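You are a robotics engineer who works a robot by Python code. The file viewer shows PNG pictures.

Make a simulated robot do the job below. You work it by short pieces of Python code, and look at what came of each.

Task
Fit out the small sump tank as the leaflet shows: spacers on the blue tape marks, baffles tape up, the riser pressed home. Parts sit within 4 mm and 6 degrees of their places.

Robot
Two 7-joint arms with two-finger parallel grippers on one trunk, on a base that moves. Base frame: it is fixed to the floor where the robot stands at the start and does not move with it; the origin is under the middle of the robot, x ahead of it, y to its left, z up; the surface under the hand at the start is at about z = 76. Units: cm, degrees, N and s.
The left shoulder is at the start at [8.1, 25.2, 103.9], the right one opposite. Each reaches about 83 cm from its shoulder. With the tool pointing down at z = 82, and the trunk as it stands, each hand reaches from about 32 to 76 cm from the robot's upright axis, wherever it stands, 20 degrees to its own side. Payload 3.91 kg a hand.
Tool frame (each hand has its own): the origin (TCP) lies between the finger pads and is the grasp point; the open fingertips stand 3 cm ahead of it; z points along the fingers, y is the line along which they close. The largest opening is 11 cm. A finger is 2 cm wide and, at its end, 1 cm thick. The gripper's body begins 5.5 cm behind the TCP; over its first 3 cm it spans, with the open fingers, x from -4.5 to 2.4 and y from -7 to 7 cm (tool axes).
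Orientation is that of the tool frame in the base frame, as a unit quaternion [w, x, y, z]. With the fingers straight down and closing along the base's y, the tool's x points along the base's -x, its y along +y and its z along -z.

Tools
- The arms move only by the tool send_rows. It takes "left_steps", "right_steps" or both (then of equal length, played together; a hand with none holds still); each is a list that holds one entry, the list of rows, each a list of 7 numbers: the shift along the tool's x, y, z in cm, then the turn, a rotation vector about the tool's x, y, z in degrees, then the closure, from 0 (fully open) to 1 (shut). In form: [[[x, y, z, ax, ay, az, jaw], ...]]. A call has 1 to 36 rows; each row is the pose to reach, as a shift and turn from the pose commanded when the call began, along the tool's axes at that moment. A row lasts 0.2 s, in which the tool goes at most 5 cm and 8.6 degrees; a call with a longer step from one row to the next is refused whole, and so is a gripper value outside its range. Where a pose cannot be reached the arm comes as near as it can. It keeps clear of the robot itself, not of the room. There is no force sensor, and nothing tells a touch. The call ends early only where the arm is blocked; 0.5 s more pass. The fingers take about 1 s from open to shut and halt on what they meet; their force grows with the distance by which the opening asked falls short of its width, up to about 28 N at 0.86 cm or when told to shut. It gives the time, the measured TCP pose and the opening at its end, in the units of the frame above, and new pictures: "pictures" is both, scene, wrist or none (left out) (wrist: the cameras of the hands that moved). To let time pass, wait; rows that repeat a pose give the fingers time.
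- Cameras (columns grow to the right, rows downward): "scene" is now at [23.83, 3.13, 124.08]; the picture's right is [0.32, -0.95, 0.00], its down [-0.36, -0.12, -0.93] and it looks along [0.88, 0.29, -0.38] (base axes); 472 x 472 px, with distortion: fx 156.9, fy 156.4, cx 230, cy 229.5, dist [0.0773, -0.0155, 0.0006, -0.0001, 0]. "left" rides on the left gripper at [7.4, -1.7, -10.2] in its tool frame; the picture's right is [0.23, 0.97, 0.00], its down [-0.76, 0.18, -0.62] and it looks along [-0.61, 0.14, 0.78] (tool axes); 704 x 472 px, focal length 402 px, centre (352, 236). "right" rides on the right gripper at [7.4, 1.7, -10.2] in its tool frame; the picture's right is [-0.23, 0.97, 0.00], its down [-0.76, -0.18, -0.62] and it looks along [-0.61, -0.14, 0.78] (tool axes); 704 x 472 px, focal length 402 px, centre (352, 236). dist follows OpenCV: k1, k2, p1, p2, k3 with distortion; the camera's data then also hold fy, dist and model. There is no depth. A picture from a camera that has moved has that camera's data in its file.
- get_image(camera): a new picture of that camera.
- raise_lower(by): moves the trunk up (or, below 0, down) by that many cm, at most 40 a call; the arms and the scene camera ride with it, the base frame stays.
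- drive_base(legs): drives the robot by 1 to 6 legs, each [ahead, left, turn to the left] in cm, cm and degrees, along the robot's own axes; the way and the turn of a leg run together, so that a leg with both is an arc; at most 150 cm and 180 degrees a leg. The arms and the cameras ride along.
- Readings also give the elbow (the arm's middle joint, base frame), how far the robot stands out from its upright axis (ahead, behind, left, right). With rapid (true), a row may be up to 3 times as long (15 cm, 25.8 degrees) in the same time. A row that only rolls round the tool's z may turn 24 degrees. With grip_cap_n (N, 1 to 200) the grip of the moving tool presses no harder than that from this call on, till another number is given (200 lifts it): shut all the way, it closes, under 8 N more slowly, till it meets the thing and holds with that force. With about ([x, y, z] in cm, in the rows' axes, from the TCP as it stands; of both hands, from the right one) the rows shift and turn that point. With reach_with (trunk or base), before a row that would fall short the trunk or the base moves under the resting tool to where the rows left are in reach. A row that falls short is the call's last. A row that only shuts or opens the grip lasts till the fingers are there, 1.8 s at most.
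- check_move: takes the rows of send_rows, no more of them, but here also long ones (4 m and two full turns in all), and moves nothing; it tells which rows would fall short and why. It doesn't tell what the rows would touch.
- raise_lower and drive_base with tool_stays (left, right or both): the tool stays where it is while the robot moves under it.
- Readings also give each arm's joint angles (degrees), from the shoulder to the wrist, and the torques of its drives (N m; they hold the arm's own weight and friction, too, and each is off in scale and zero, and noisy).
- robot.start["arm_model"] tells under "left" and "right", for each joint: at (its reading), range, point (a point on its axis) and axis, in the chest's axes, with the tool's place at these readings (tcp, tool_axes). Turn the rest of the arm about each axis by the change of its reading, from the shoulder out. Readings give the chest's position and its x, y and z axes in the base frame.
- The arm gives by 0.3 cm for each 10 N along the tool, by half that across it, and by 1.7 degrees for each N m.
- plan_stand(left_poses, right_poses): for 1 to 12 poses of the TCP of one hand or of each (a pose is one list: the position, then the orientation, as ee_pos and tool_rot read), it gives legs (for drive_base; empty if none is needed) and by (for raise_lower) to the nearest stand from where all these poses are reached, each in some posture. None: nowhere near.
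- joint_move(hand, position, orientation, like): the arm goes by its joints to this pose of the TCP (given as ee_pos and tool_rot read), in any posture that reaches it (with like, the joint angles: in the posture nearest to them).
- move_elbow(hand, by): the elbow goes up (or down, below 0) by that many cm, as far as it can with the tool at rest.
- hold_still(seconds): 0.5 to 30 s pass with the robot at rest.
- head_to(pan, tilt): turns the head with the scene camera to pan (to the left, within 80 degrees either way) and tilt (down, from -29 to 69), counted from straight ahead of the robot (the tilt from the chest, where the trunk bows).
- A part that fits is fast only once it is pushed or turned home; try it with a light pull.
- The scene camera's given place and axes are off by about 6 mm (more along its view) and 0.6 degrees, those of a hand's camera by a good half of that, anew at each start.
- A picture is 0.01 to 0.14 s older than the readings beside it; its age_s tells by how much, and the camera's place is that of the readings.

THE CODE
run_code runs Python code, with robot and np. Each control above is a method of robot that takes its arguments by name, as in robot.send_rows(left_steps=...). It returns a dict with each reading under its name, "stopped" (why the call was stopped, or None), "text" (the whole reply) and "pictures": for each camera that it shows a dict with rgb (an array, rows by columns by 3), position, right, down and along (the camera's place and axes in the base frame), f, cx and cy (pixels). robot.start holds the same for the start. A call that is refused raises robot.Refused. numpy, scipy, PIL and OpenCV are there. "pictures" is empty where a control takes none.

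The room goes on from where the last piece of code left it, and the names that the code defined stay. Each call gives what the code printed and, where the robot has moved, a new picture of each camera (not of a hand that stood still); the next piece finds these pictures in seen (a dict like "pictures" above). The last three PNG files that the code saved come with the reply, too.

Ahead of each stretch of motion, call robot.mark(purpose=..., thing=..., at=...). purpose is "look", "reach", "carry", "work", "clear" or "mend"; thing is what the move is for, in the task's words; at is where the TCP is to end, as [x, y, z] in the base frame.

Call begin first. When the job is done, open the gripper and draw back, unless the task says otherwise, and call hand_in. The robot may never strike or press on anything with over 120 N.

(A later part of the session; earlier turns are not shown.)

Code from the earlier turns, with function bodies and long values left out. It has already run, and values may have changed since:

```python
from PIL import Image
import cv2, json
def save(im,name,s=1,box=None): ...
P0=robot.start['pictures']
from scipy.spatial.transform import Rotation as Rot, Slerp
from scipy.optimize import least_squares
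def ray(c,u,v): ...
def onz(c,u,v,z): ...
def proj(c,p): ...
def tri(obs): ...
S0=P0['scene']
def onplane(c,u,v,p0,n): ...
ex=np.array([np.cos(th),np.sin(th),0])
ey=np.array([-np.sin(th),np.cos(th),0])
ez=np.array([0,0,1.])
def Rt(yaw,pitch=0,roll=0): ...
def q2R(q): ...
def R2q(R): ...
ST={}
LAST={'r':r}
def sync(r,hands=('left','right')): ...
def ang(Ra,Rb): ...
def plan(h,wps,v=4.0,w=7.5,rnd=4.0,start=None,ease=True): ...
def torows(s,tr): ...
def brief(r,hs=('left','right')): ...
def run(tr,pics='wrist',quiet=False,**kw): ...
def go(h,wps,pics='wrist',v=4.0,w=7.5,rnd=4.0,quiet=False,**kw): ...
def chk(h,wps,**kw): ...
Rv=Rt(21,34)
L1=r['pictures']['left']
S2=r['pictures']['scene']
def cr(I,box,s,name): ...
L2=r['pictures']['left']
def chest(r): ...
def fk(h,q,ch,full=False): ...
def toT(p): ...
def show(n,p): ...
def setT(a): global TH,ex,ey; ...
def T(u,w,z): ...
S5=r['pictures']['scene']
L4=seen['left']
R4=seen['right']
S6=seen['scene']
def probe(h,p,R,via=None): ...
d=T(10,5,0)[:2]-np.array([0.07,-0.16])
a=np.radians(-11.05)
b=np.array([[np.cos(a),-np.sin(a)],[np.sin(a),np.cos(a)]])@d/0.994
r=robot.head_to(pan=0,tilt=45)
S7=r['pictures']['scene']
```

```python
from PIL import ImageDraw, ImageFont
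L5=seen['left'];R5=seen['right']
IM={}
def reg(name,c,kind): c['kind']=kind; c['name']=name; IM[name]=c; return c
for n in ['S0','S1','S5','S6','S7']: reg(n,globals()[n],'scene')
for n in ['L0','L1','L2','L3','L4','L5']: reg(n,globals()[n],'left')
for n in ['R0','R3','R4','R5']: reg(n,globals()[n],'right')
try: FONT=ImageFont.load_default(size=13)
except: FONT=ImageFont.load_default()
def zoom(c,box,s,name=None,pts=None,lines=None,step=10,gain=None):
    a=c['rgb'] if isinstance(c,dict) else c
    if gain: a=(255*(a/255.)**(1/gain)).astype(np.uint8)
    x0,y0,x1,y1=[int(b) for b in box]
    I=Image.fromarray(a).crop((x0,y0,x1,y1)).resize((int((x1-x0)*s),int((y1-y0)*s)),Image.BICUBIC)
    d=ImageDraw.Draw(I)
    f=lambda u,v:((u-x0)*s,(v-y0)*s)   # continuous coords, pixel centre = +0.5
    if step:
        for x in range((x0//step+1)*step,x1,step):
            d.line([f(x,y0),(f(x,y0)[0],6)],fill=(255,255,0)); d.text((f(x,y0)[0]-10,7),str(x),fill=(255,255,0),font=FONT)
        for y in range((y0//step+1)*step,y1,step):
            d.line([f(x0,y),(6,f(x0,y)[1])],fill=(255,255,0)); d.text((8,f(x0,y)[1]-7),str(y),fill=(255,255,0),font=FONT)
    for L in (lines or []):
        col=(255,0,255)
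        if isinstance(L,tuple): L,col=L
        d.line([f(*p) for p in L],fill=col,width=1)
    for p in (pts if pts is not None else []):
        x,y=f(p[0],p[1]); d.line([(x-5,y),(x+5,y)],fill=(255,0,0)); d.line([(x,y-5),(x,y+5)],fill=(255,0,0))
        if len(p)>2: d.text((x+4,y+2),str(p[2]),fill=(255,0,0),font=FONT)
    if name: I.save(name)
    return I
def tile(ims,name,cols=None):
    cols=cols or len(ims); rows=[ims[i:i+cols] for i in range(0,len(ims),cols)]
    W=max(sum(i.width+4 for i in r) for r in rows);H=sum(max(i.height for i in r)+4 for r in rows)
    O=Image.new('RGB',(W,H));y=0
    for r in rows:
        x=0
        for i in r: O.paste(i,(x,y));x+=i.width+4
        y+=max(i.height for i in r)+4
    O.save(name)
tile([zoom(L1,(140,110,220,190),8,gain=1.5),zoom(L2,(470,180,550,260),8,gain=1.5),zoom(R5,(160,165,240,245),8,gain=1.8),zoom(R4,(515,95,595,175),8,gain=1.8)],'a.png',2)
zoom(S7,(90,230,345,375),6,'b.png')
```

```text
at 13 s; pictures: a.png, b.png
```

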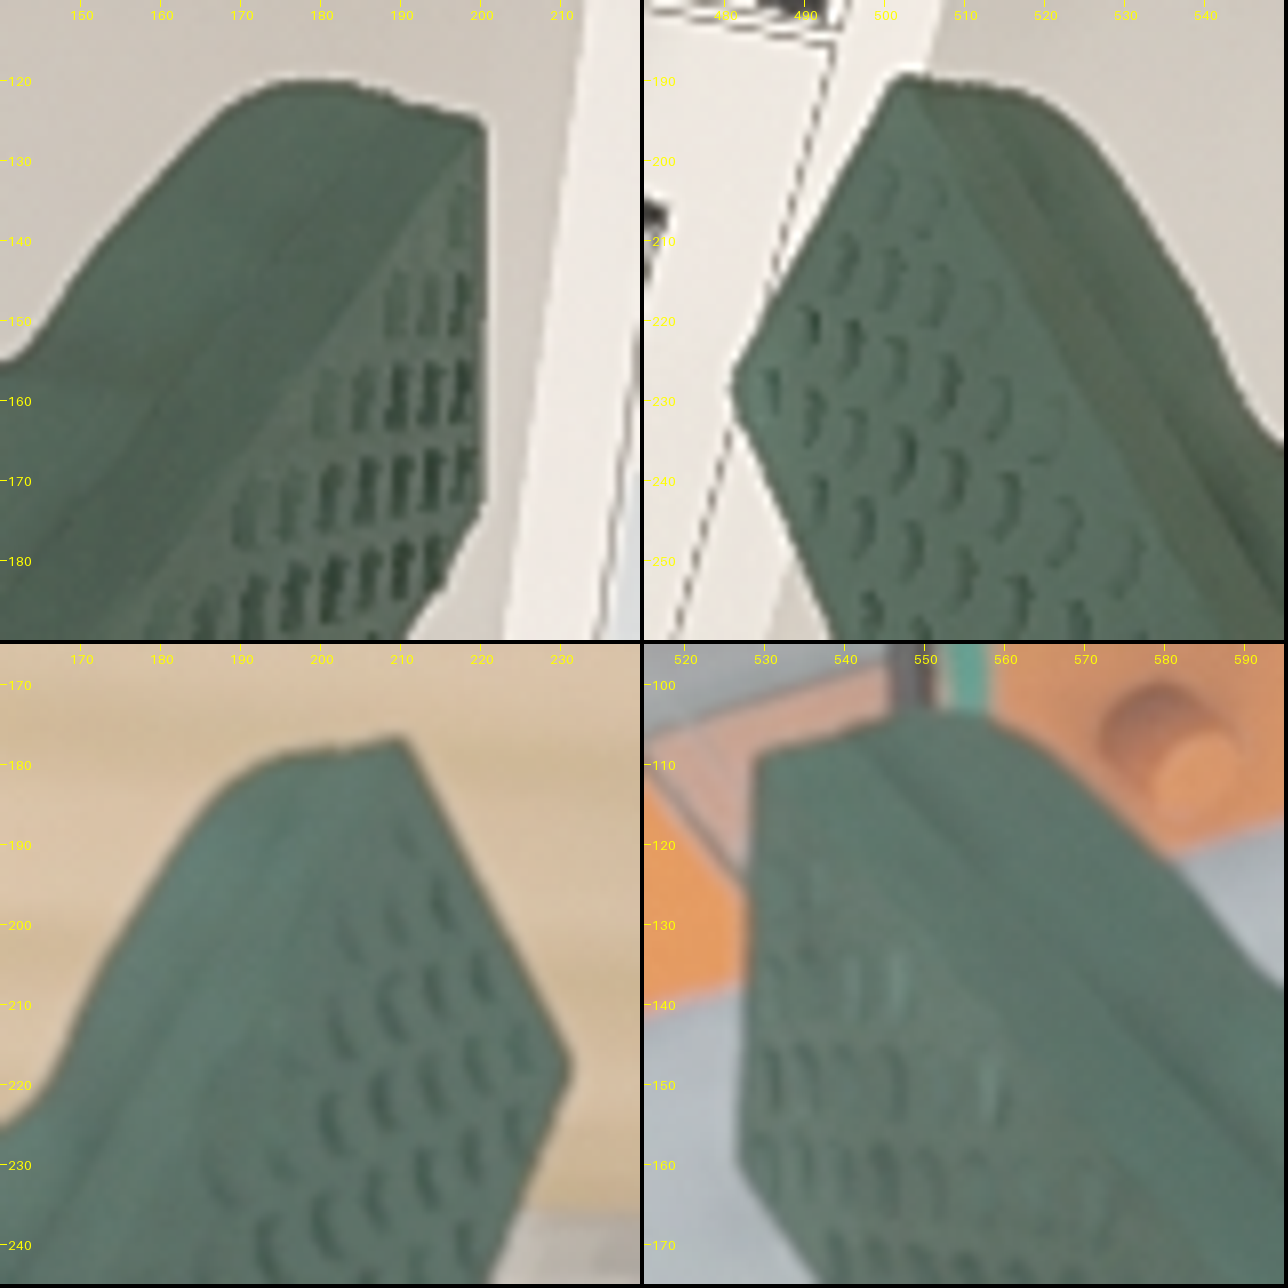

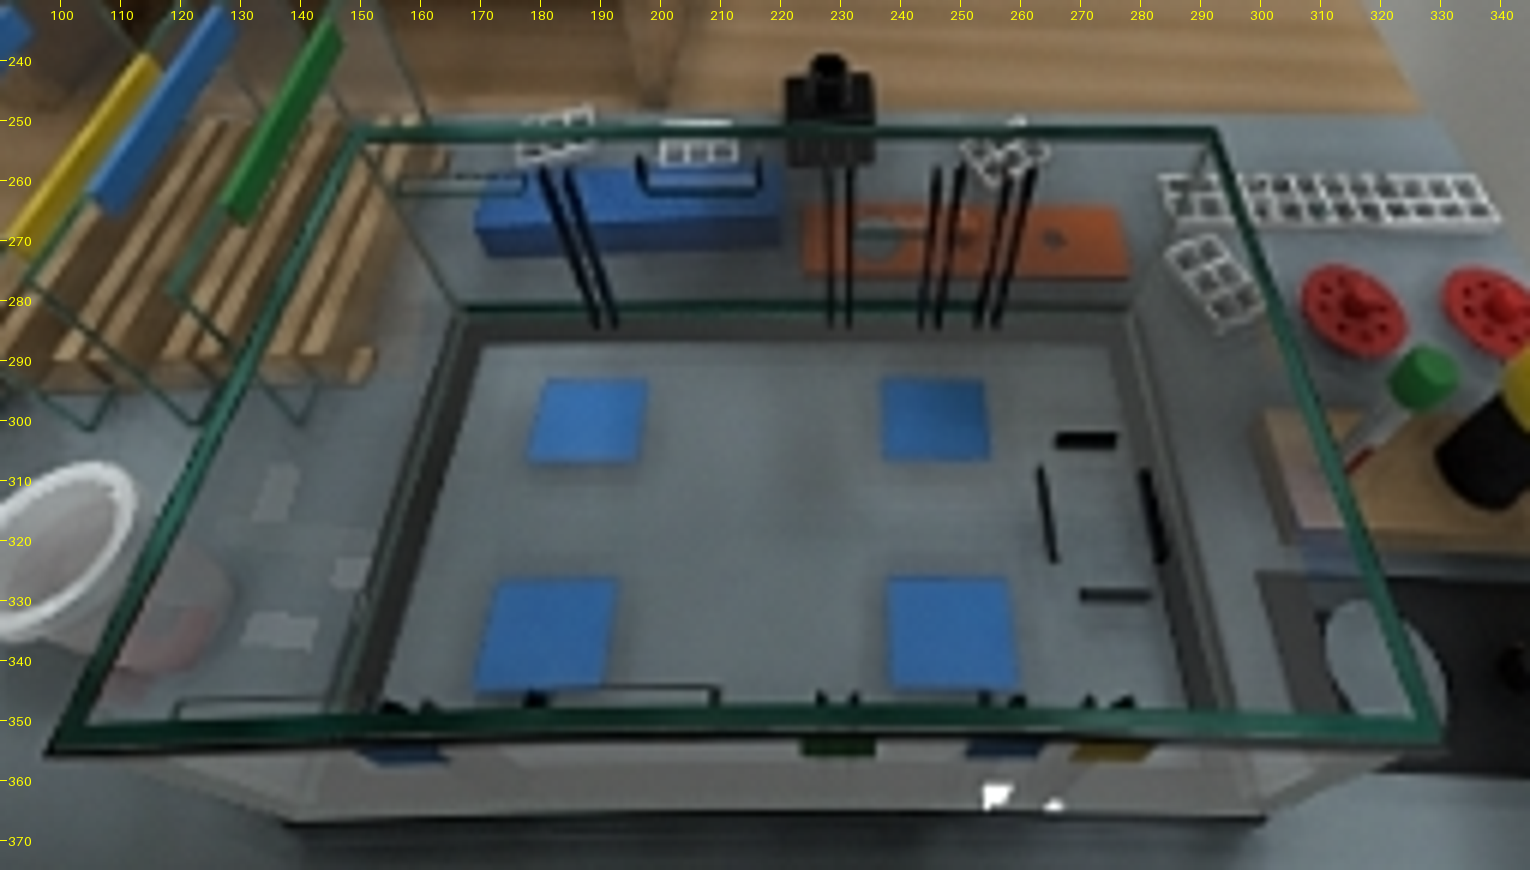

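```python
from scipy import ndimage as ndi
def chan(c,kind):
    a=c['rgb'].astype(float)
    if kind=='blue': return a[...,2]-a[...,0]
    if kind=='orange': return a[...,0]-a[...,2]
    if kind=='red': return a[...,0]-a[...,1]
    if kind=='green': return a[...,1]-a[...,0]
    if kind=='white': return a.mean(2)
    if kind=='dark': return -a.mean(2)
def samp(A,P): return ndi.map_coordinates(A,[P[...,1]-0.5,P[...,0]-0.5],order=1,mode='nearest')
def edgepts(A,p,q,nrm,rng=3,trim=0.15):
    """A is high inside; nrm points outward"""
    L=np.linalg.norm(q-p);ts=np.linspace(trim,1-trim,max(5,int(L)))
    off=np.arange(-rng,rng+.01,0.25)
    P=p+ts[:,None,None]*(q-p)+off[None,:,None]*nrm
    V=ndi.gaussian_filter1d(samp(A,P),2.4,axis=1,order=1,mode='nearest')*-1
    out=[]
    for t,g in zip(ts,V):
        k=np.argmax(g);lo=max(0,k-5);hi=k+6;wv=np.clip(g[lo:hi]-0.5*g[k],0,None)
        if g[k]>0: out.append(p+t*(q-p)+nrm*(wv@off[lo:hi]/wv.sum()))
    return np.array(out)
def fitline(P):
    w=np.ones(len(P))
    for _ in range(6):
        m=(P*w[:,None]).sum(0)/w.sum();U,S_,Vt=np.linalg.svd((P-m)*np.sqrt(w)[:,None],full_matrices=False);n=Vt[1]
        e=(P-m)@n;w=1/(1+(e/0.4)**2)
    return n,m@n
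def refpoly(c,C,kind,rng=3,it=2,trim=0.15):
    A=chan(c,kind);C=np.array(C,float);N=len(C)
    for _ in range(it):
        Ls=[]
        for i in range(N):
            p,q=C[i],C[(i+1)%N];n=np.array([q[1]-p[1],p[0]-q[0]]);n/=np.linalg.norm(n)
            if n@((p+q)/2-C.mean(0))<0:n=-n
            Ls.append(fitline(edgepts(A,p,q,n,rng,trim)))
        C=np.array([np.linalg.solve([Ls[i-1][0],Ls[i][0]],[Ls[i-1][1],Ls[i][1]]) for i in range(N)]);rng=min(rng,2)
    return C
OBS={}  # point -> {image:(u,v)}
def ob(pn,im,uv): OBS.setdefault(pn,{})[im]=tuple(map(float,uv))
# corner order: near-right, near-left, far-left, far-right
Q={'tFL':{'S7':[(196,307),(178,307),(181,293),(198,293)],'L0':[(208,36),(267,26),(278,73),(222,81)],'L3':[(205,15),(265,30),(261,71),(204,57)],'L4':[(227,0.5),(278,12),(275,48),(226,37)],'S1':[(161,328),(138,327),(144,313),(165,313)],'S5':[(163,225),(143,224),(147,213),(165,214)],'S0':[(134,373),(107,374),(118,352),(141,352)]},
'tFR':{'S7':[(255,307),(237,307),(237,293),(254,293)],'L0':[(20,66),(75,58),(97,101),(45,109)],'R0':[(469,75),(517,44),(531,76),(485,105)],'S1':[(228,331),(206,330),(209,314),(228,315)],'S5':[(223,225),(205,225),(206,214),(223,214)],'S0':[(213,365),(189,366),(191,346),(213,346)]},
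'tNL':{'S7':[(190,345),(169,345),(173,326),(193,326)]},
'tNR':{'S7':[(260,345),(238,345),(238,326),(258,326)]}}
for t,d in Q.items():
    for im,C in d.items():
        C2=refpoly(IM[im],C,'blue')
        print(t,im,np.abs(C2-np.array(C)).max().round(1),end='; ')
        for i in range(4): ob(t+str(i),im,C2[i])
FING={'left':[((1,-5.5,3),(200.8,124.8)),((-1,-5.5,3),(200.6,173.5)),((1,5.5,3),(502,188.8)),((-1,5.5,3),(480.8,228))],
'right':[((1,-5.5,3),(210.5,176.3)),((-1,-5.5,3),(231.8,218.3)),((1,5.5,3),(528.6,108.6)),((-1,5.5,3),(526.3,159.8))]}
# nominal mounts in the tool frame
def nomcam(h):
    s=1 if h=='left' else -1
    c=P0[h];R=q2R(robot.start[h+'_tool_rot']);p=np.array(robot.start[h+'_ee_pos'])
    print(h,R.T@(c['position']-p),R.T@c['right'],R.T@c['along'])
    return dict(position=R.T@(c['position']-p),right=R.T@c['right'],down=R.T@c['down'],along=R.T@c['along'],f=c['f'],cx=c['cx'],cy=c['cy'],kind=h)
print()
NOM={h:nomcam(h) for h in ('left','right')}
for h in NOM:
    for p,uv in FING[h]: print(h,p,proj(NOM[h],p),uv)
zoom(R5,(70,0,420,150),4.4,'a.png');zoom(R5,(370,0,704,160),4.6,'b.png');zoom(L4,(0,0,340,200),4.5,'c.png')
```

```text
tFL S7 0.6; tFL L0 1.2; tFL L3 2.0; tFL L4 1.7; tFL S1 2.2; tFL S5 0.9; tFL S0 2.2; tFR S7 0.6; tFR L0 1.4; tFR R0 1.7; tFR S1 1.0; tFR S5 0.6; tFR S0 1.5; tNL S7 0.9; tNR S7 0.6; 
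left [  7.62  -1.7  -10.39] [ 0.23  0.97 -0.  ] [-0.61  0.14  0.78]
right [  7.48   1.72 -10.3 ] [-0.23  0.97  0.  ] [-0.61 -0.14  0.78]
left (1, -5.5, 3) [201.   121.69] (200.8, 124.8)
left (-1, -5.5, 3) [200.89 171.31] (200.6, 173.5)
left (1, 5.5, 3) [493.93 184.31] (502, 188.8)
left (-1, 5.5, 3) [472.63 224.71] (480.8, 228)
right (1, -5.5, 3) [206.28 180.34] (210.5, 176.3)
right (-1, -5.5, 3) [228.   221.34] (231.8, 218.3)
right (1, 5.5, 3) [502.48 117.36] (528.6, 108.6)
right (-1, 5.5, 3) [502.41 167.75] (526.3, 159.8)
at 13 s; pictures: a.png, b.png, c.png
```

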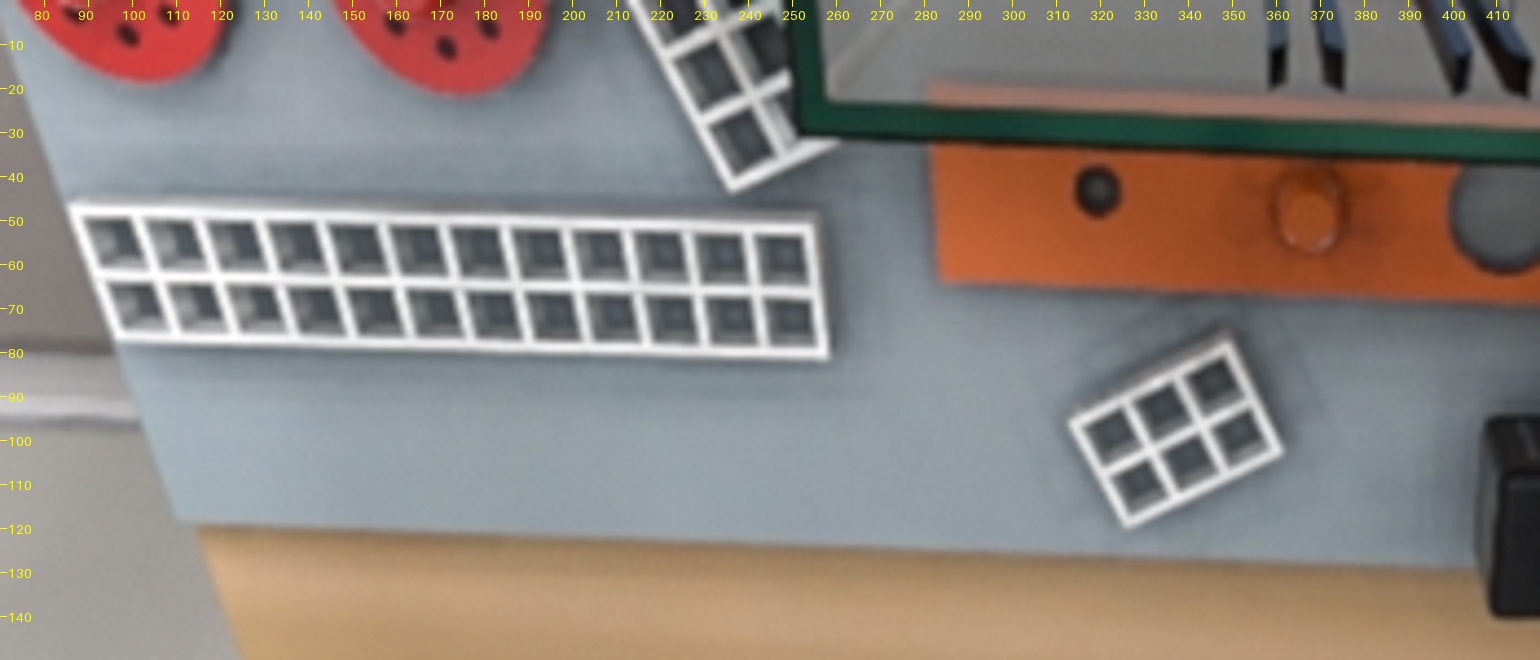

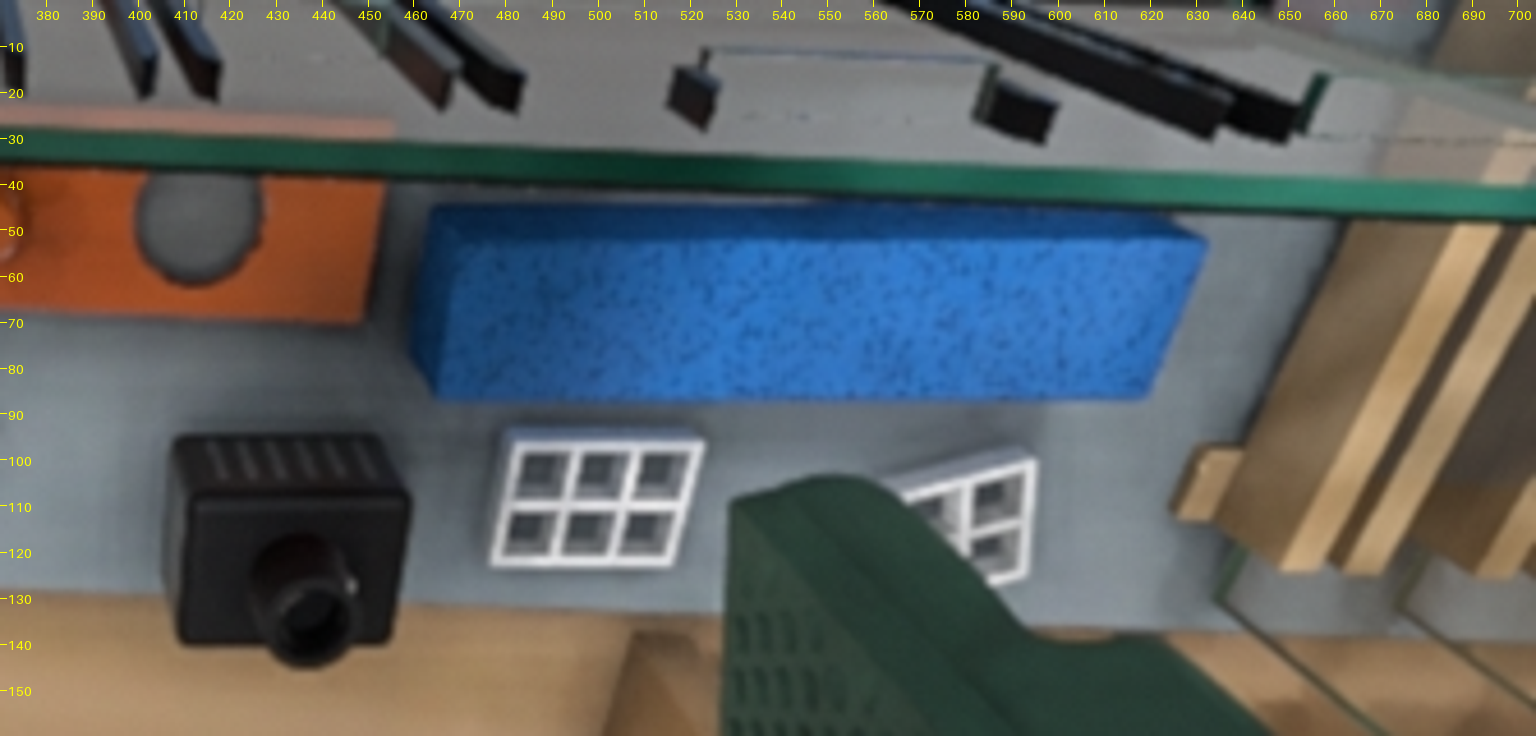

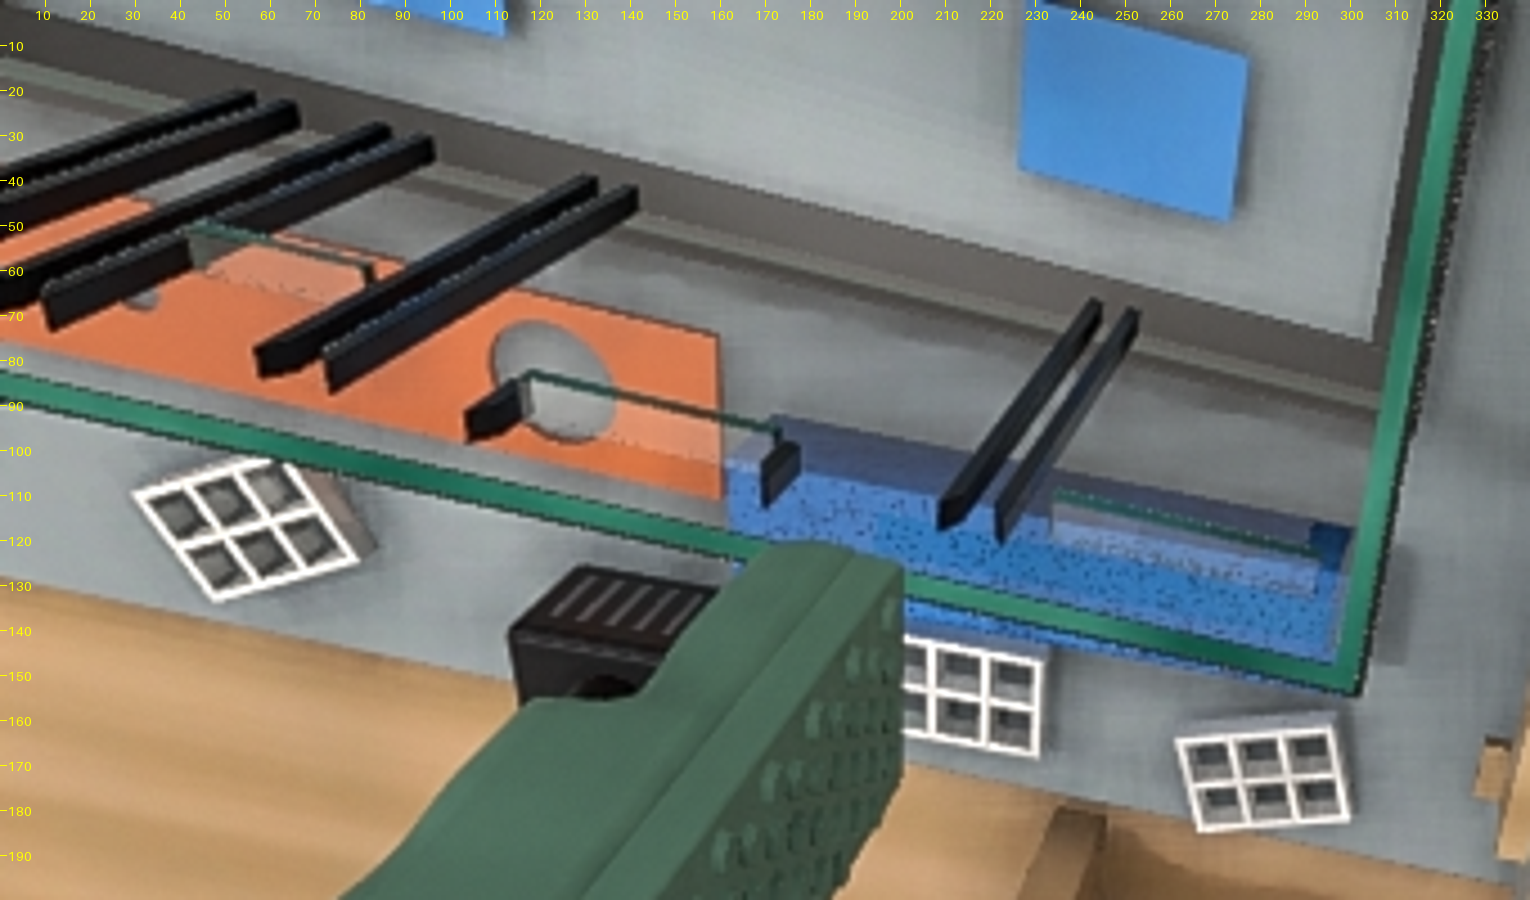

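```python
def obq(name,im,C,kind=None,rng=2):
    C=np.array(C,float)
    if kind: C=refpoly(IM[im],C,kind,rng)
    for i in range(len(C)): ob(name+str(i),im,C[i])
    return C
obq('grid','R5',[(85.3,46.2),(255.6,50.5),(258.7,81.7),(96.5,77.5)])
obq('sC','R5',[(312.4,96),(349,77),(361.6,102.7),(326,120)])
obq('sB','R5',[(480.5,95.5),(523.3,95.3),(516.3,123.3),(476.3,123.2)])
ob('sA1','R5',(595.5,99.5));ob('sA2','R5',(593,125.3))
ob('or3','R5',(283.3,63.7));ob('or2','R5',(449,70));ob('mat3','R5',(110.3,118));ob('pumptop','R5',(436,133.5));ob('tank3','R5',(250.7,31))
ob('sC0','L4',(29.3,109.3));ob('sC3','L4',(47.7,133.8));ob('sC2','L4',(80,124.6));ob('sB1','L4',(231.5,146));ob('sB2','L4',(230.7,168.2))
obq('sA','L4',[(261,164),(295.3,161),(300,182.3),(266.3,185)])
ob('or1','L4',(159.5,74.5));ob('or2','L4',(160.3,111));ob('tank2','L4',(302,154.5))
for k,uv in enumerate([(331,354),(97.5,355.7),(148.3,251),(292.7,251)]): ob('tank%d'%k,'S7',uv)
ob('tank2','L0',(342.5,199.5));ob('tank3','R0',(457,259.5));ob('tank0','R0',(318.5,66.5));ob('pumptop','L0',(172,265.5));ob('pumptop','S7',(228.2,241.3))
print('grid R3',obq('grid','R3',[(342,231),(499.5,185),(502,207.5),(351,250.5)],'white').ravel())
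print('grid R4',obq('grid','R4',[(341.5,188),(478,146),(481,168),(349.5,207)],'white').ravel())
CAL={k:np.zeros(7) for k in ('left','right','scene')}   # t(3, cam axes), rotvec deg (3), df
DP={}
def corr(c,cal=None,dp=None):
    cal=CAL[c['kind']] if cal is None else cal
    if dp is None: dp=DP.get(c.get('name'),np.zeros(6))
    M=np.stack([c['right'],c['down'],c['along']],1)
    o=dict(c);o['position']=np.array(c['position'])+M@cal[:3]+dp[:3]
    M2=Rot.from_rotvec(np.radians(dp[3:])).as_matrix()@M@Rot.from_rotvec(np.radians(cal[3:6])).as_matrix()
    o['right'],o['down'],o['along']=M2.T
    o['f']=c['f']*(1+cal[6])
    if 'fy' in c:o['fy']=c['fy']*(1+cal[6])
    return o
def C_(n): return corr(IM[n])
for h,s in (('left',1),('right',-1)):
    NOM[h]['position']=np.array([7.42,-1.72*s,-10.25])
PT={}
SIGP=[0.08,0.1]
def BA(extra=None,verbose=True):
    pts=[p for p in OBS if len(OBS[p])>=2]
    ims=sorted({i for p in pts for i in OBS[p]})
    for p in pts:
        if p not in PT: PT[p]=tri([(C_(i),*uv) for i,uv in OBS[p].items()])[0]
    ks=['left','right','scene']
    x0=np.r_[np.concatenate([CAL[k] for k in ks]),np.concatenate([DP.get(i,np.zeros(6)) for i in ims]),np.concatenate([PT[p] for p in pts])]
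    byim={i:([k for k,p in enumerate(pts) if i in OBS[p]],np.array([OBS[p][i] for p in pts if i in OBS[p]])) for i in ims}
    def un(x): return {k:x[7*j:7*j+7] for j,k in enumerate(ks)},x[21:21+6*len(ims)].reshape(-1,6),x[21+6*len(ims):].reshape(-1,3)
    def f(x):
        cal,dp,X=un(x);res=[]
        for j,i in enumerate(ims):
            idx,uv=byim[i];e=(np.atleast_2d(proj(corr(IM[i],cal[IM[i]['kind']],dp[j]),X[idx]))-uv).ravel()/0.5
            res.append(e/(1+(e/2.5)**2)**0.25)
        for h in ('left','right'):
            res.append((proj(corr(NOM[h],cal[h],np.zeros(6)),[p for p,_ in FING[h]])-np.array([u for _,u in FING[h]])).ravel()/1.5)
            res.append(cal[h]/np.array([.35,.35,.6,.4,.4,.4,.005]))
        res.append(cal['scene']/np.array([.6,.6,1,.6,.6,.6,.005]))
        res.append((dp/np.array([SIGP[0]]*3+[SIGP[1]]*3)).ravel())
        if extra: res.append(extra(dict(zip(pts,X))))
        return np.concatenate(res)
    s=least_squares(f,x0,method='lm' if False else 'trf',x_scale='jac',max_nfev=30)
    cal,dp,X=un(s.x)
    for k in ks: CAL[k]=cal[k].copy()
    for j,i in enumerate(ims): DP[i]=dp[j].copy()
    for k,p in enumerate(pts): PT[p]=X[k].copy()
    if verbose:
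        print('cost',round(s.cost,1),'n',len(s.fun)-len(x0))
        for k in ks: print(k,CAL[k][:6],round(CAL[k][6],4))
        for i in ims:
            idx,uv=byim[i];e=np.linalg.norm(np.atleast_2d(proj(C_(i),X[idx]))-uv,axis=1)
            print(i,len(e),'rms %.2f'%np.sqrt((e**2).mean()),'worst',pts[idx[e.argmax()]],e.max().round(1),DP[i])
        for h in ('left','right'): print(h,(proj(corr(NOM[h]),[p for p,_ in FING[h]])-np.array([u for _,u in FING[h]])).ravel())
BA()
for p in PT: print(p,toT(PT[p]),end=' | ')
```

```text
grid R3 [340.63 231.15 498.48 184.47 502.69 208.49 350.78 251.49]
grid R4 [340.48 187.81 477.11 144.83 481.24 167.3  349.18 207.25]
cost 15.1 n 126
left [-0.1  -0.15  0.21  0.4   0.02  0.07] 0.0006
right [-0.42  0.04  0.86 -0.   -0.23 -0.05] -0.0012
scene [-0.15  0.03 -0.47  0.47  0.19  0.04] 0.0018
L0 10 rms 0.22 worst pumptop 0.4 [ 0.03  0.05  0.01  0.04  0.01 -0.02]
L3 4 rms 0.13 worst tFL0 0.2 [-0.    0.    0.01 -0.    0.    0.  ]
L4 13 rms 0.20 worst tank2 0.6 [-0.04 -0.05 -0.03 -0.04  0.02  0.03]
R0 6 rms 0.14 worst tank3 0.3 [ 0.01 -0.05  0.02 -0.04  0.   -0.02]
R3 4 rms 0.09 worst grid1 0.1 [-0.01 -0.    0.01 -0.   -0.   -0.  ]
R4 4 rms 0.13 worst grid3 0.2 [-0.02  0.01 -0.02  0.    0.04  0.02]
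R5 14 rms 0.20 worst pumptop 0.6 [ 0.01  0.03  0.02  0.04 -0.03 -0.  ]
S0 8 rms 0.10 worst tFR1 0.1 [-0.02 -0.01 -0.01 -0.02  0.03  0.01]
S1 8 rms 0.16 worst tFL0 0.2 [-0.01 -0.01 -0.01 -0.02  0.02 -0.01]
S5 8 rms 0.13 worst tFL3 0.2 [ 0.03  0.02  0.02  0.03 -0.05 -0.01]
S7 12 rms 0.27 worst tank3 0.5 [ 0.01  0.01 -0.02  0.   -0.02 -0.01]
left [ 0.13 -1.09  0.14  1.27  0.19 -1.04 -0.96  1.2 ]
right [-0.25 -1.16  1.2   0.62 -0.51 -1.6  -0.39  1.89]
tFL0 [48.77 15.92 77.67] | tFL1 [48.82 21.73 77.65] | tFL2 [53.07 21.68 77.58] | tFL3 [52.98 15.86 77.66] | tFR0 [48.56 -3.1  77.78] | tFR1 [48.63  2.7  77.72] | tFR2 [52.86  2.66 77.7 ] | tFR3 [52.76 -3.13 77.77] | grid0 [ 63.06 -36.74  77.56] | grid1 [ 62.93 -16.23  77.71] | grid2 [ 66.57 -16.25  77.86] | grid3 [ 66.71 -36.66  77.72] | sC0 [68.   -9.49 78.3 ] | sC2 [68.67 -3.16 78.36] | sC3 [71.12 -7.78 78.39] | sB1 [67.12 17.38 78.33] | sB2 [70.76 17.48 78.45] | sA1 [67.31 26.64 78.52] | sA2 [70.83 27.86 78.29] | or2 [64.45  7.5  77.74] | pumptop [69.77  5.63 84.85] | tank3 [ 57.02 -12.49  95.41] | tank2 [57.15 27.66 95.68] | tank0 [ 34.76 -12.3   95.6 ] |
at 13 s; pictures: none, as the robot has not moved
```

```python
setT(21.5)
def ortho(c,plane,val,r1,r2,s=30,gain=None,step=1,marks=None,lines=None):
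    """plane 'z': horizontal axis w (left is larger), vertical u (up = far). plane 'u': horiz w, vert z. plane 'w': horiz u (right = far), vert z"""
    if isinstance(c,str): c=C_(c)
    n1=int(abs(r1[1]-r1[0])*s);n2=int(abs(r2[1]-r2[0])*s)
    if plane=='w': a=r1[0]+(np.arange(n1)+.5)/s; fx=lambda x:(x-r1[0])*s
    else: a=r1[1]-(np.arange(n1)+.5)/s; fx=lambda x:(r1[1]-x)*s
    b=r2[1]-(np.arange(n2)+.5)/s; fy=lambda y:(r2[1]-y)*s
    A,B=np.meshgrid(a,b);V=np.full_like(A,val)
    U,W,Z={'z':(B,A,V),'u':(V,A,B),'w':(A,V,B)}[plane]
    Pw=U[...,None]*ex+W[...,None]*ey+Z[...,None]*ez
    uv=proj(c,Pw.reshape(-1,3)).reshape(n2,n1,2).astype(np.float32)-0.5
    o=cv2.remap(c['rgb'],uv[...,0],uv[...,1],cv2.INTER_CUBIC)
    if gain: o=(255*(o/255.)**(1/gain)).astype(np.uint8)
    I=Image.fromarray(o);d=ImageDraw.Draw(I)
    for x in range(int(np.ceil(r1[0])),int(r1[1])+1):
        d.line([(fx(x),0),(fx(x),6)],fill=(255,255,0));d.line([(fx(x),n2-6),(fx(x),n2)],fill=(255,255,0))
        if x%step==0:d.text((fx(x)-7,7),str(x),fill=(255,255,0),font=FONT)
    for y in range(int(np.ceil(r2[0])),int(r2[1])+1):
        d.line([(0,fy(y)),(6,fy(y))],fill=(255,255,0));d.line([(n1-6,fy(y)),(n1,fy(y))],fill=(255,255,0))
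        if y%step==0:d.text((8,fy(y)-7),str(y),fill=(255,255,0),font=FONT)
    for m in (marks or []):
        x,y=fx(m[0]),fy(m[1]);d.line([(x-6,y),(x+6,y)],fill=(255,0,0));d.line([(x,y-6),(x,y+6)],fill=(255,0,0))
    for L in (lines or []): d.line([(fx(p[0]),fy(p[1])) for p in L],fill=(255,0,255))
    d.text((n1-70,n2-22),'%s %s=%.1f'%(c.get('name',''),plane,val),fill=(0,255,255),font=FONT)
    return I
for t in Q:
    C=[toT(onz(C_('S7'),*OBS[t+str(i)]['S7'],77.7)) for i in range(4)];print(t,np.mean(C,0),np.ptp(C,axis=0))
for p in ['tank0','tank2','tank3']: print(p,toT(PT[p]))
print(toT(onz(C_('S7'),*OBS['tank1']['S7'],95.6)))
tile([ortho('L4','u',55.7,(-13,28),(77,97),36,1.3),ortho('L3','u',55.7,(-13,28),(77,97),36,1.3)],'a.png',1)
tile([ortho('R0','z',77.9,(-14,4),(36,56),36,1.3),ortho('S7','z',77.9,(-14,4),(36,56),36,1.3)],'b.png')
```

```text
tFL [50.68 19.21 77.7 ] [4.2  5.85 0.  ]
tFR [50.68  0.27 77.7 ] [4.28 5.78 0.  ]
tNL [41.14 19.19 77.7 ] [4.25 5.83 0.  ]
tNR [41.14  0.25 77.7 ] [4.25 5.84 0.  ]
tank0 [ 34.86 -11.99  95.6 ]
tank2 [56.91 28.15 95.68]
tank3 [ 57.13 -11.99  95.41]
[34.75 28.11 95.6 ]
at 13 s; pictures: a.png, b.png
```

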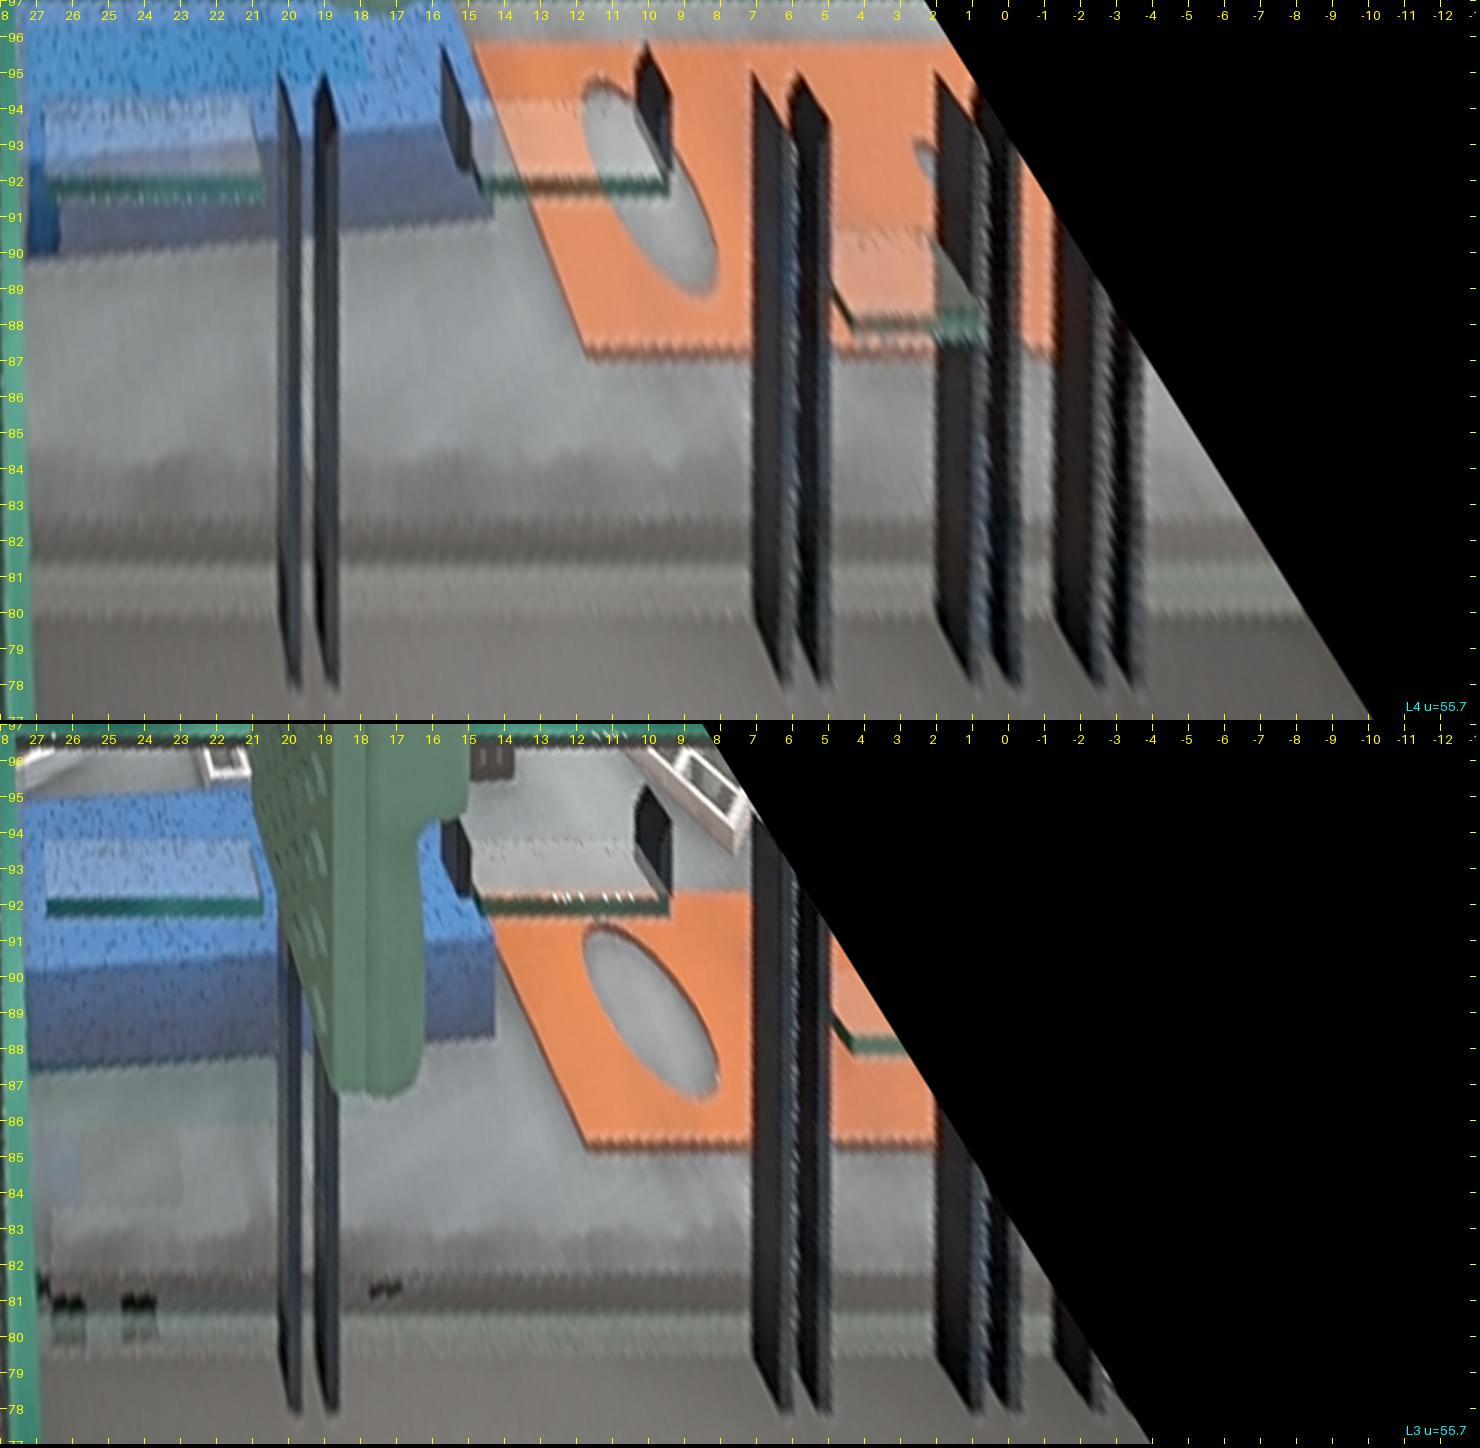

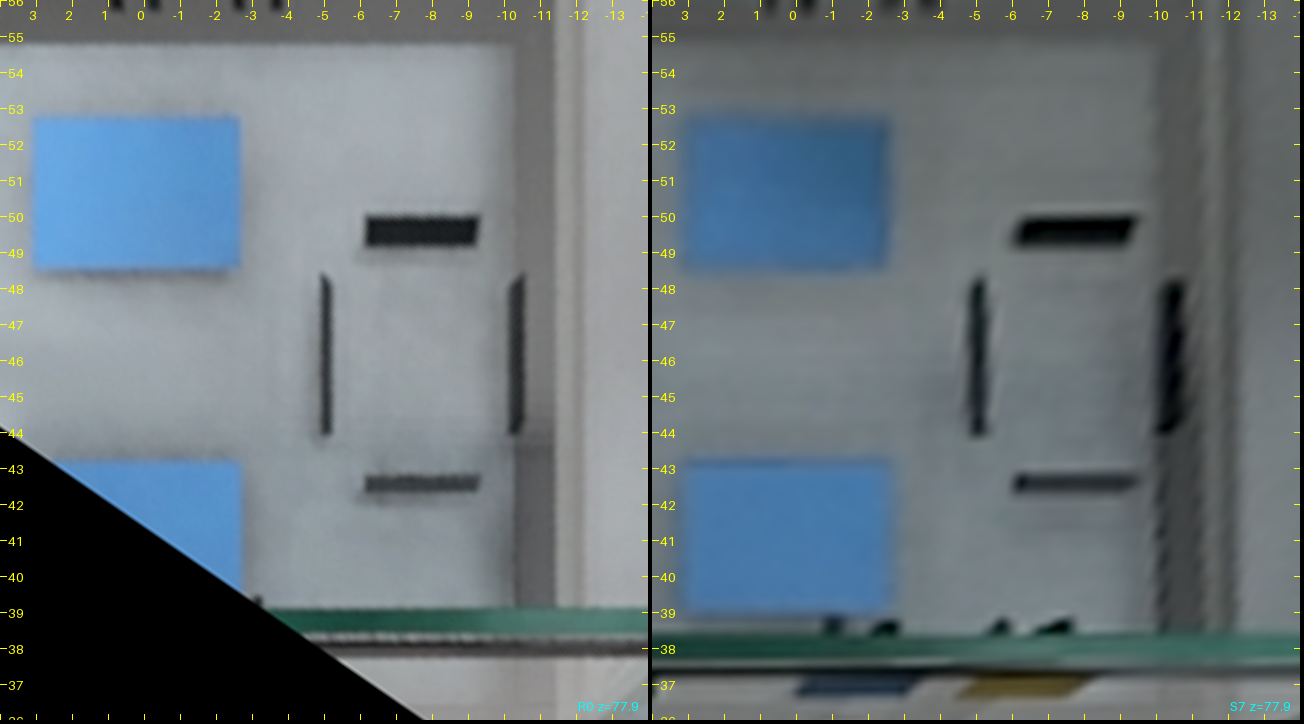

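```python
def rz(c,box,s,g):
    a=np.ascontiguousarray(c['rgb'][::-1,::-1]);return zoom(a,box,s,step=0,gain=g)
tile([rz(L2,(474,215,502,245),14,2.2),rz(L2,(440,278,472,310),13,2.2),rz(L1,(196,400,228,436),12,2.2),rz(L1,(250,138,276,164),15,2.2),rz(L1,(410,430,446,472),10,2.2),rz(L1,(224,186,246,212),15,2.2)],'a.png',3)
def toolpts(r,h,P): 
    return np.array(r[h+'_ee_pos'])+np.array(P,float)@q2R(r[h+'_tool_rot']).T
def box3(x0,x1,y0,y1,z0,z1):
    V=np.array([[x,y,z] for x in (x0,x1) for y in (y0,y1) for z in (z0,z1)],float)
    return [V[[i,j]] for i in range(8) for j in range(i) if bin(i^j).count('1')==1]
def dense(seg,n=8): return np.linspace(seg[0],seg[1],n)
segs=box3(-4.5,2.4,-7,7,-8.5,-5.5)
rr=LAST['r']
a=zoom(S7,(225,0,400,200),4.5,lines=[proj(C_('S7'),toolpts(rr,'right',dense(s))) for s in segs],pts=[proj(C_('S7'),toolpts(rr,'right',[[7.4,1.7,-10.2]]))],gain=1.5)
b=zoom(S0,(50,0,400,330),2.7,lines=[proj(C_('S0'),toolpts(robot.start,'right',dense(s))) for s in segs],pts=[proj(C_('S0'),toolpts(robot.start,'right',[[7.4,1.7,-10.2]]))],gain=1.8,step=20)
tile([a,b],'b.png')
zoom(S2,(0,50,150,200),6,'c.png',gain=1.5)
```

```text
at 13 s; pictures: a.png, b.png, c.png
```

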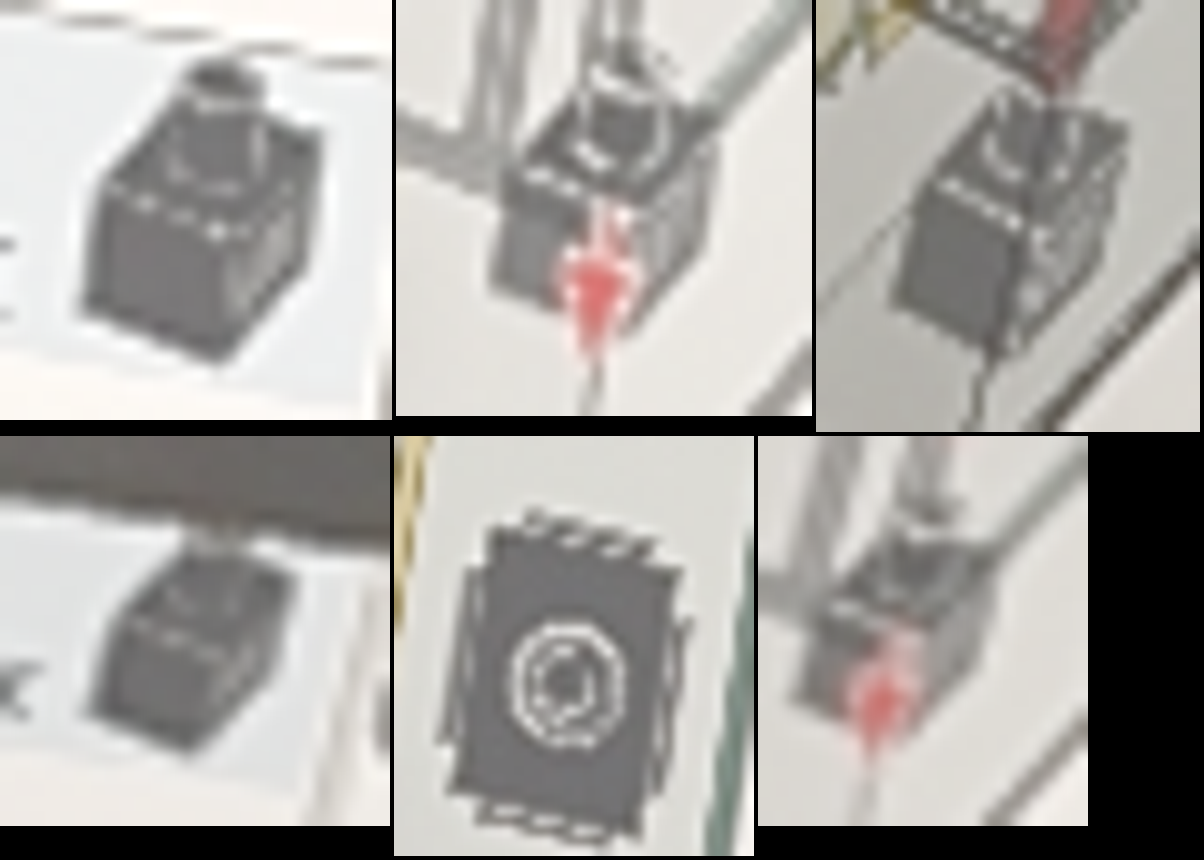

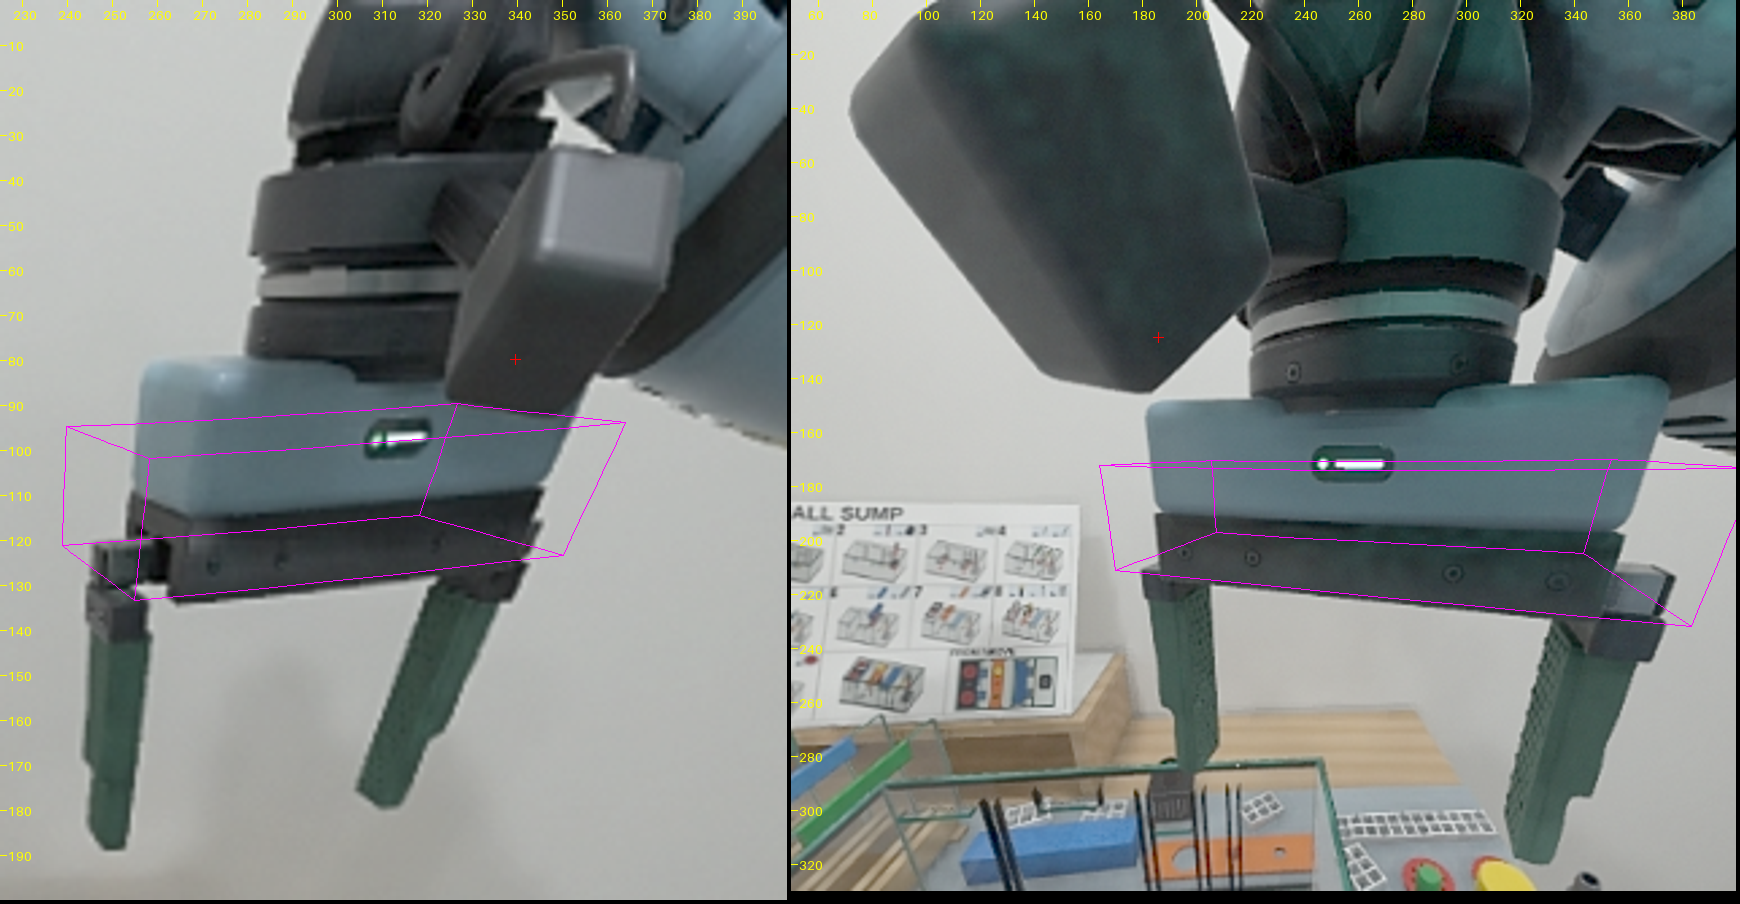

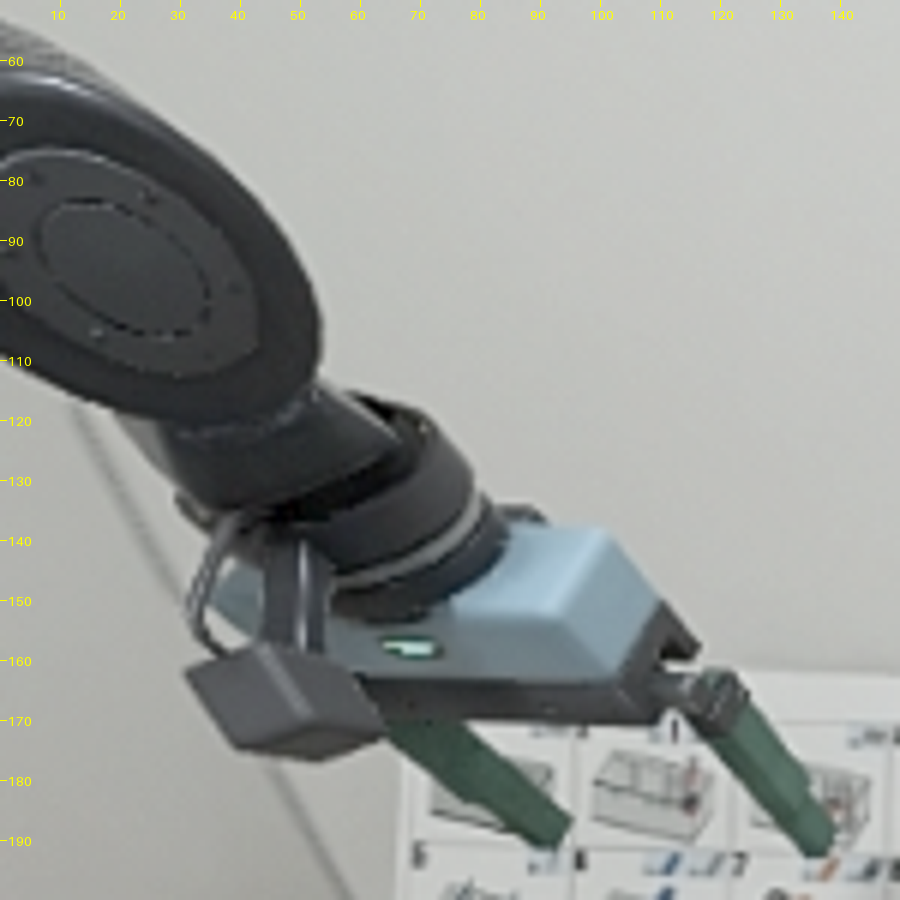

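```python
def housing(h,a=1.2,b=1.2,d0=0.0,d1=4.6):
    c=NOM[h];M=np.stack([c['right'],c['down'],c['along']],1)
    return [c['position']+s@M.T for s in box3(-a,a,-b,b,-d1,-d0)]
def ring(rad,z): 
    t=np.linspace(0,2*np.pi,30);return np.stack([rad*np.cos(t),rad*np.sin(t),np.full(30,z)],1)
def ov(cn,rr,h,box,s,g=1.7):
    segs=[dense(x) for x in housing(h)+box3(-2.4,2.4,-5.8,5.8,-10.2,-5.5)]+[ring(3.7,-14.6),ring(3.2,-11)]
    c=corr(cn) if isinstance(cn,dict) else C_(cn)
    return zoom(c,box,s,lines=[proj(c,toolpts(rr,h,x)) for x in segs],gain=g,step=20)
S2['kind']='scene'
r2={'left_ee_pos':[48.95,50.56,114.27],'left_tool_rot':R2q(Rv)}
tile([ov('S7',LAST['r'],'right',(240,0,400,140),4.5),ov('S0',robot.start,'right',(50,0,400,240),2.6),ov(S2,r2,'left',(0,70,140,200),5),ov('S1',robot.start,'left',(0,100,110,260),4)],'a.png',2)
print(np.concatenate(housing('right')).min(0),np.concatenate(housing('right')).max(0))
tile([ortho('R5','z',78.35,(-12,32),(56,80),34,1.3),ortho('L4','z',78.35,(-12,32),(56,80),34,1.3)],'b.png',1)
```

```text
[  6.24   0.34 -14.59] [11.41  3.75 -9.5 ]
at 13 s; pictures: a.png, b.png
```

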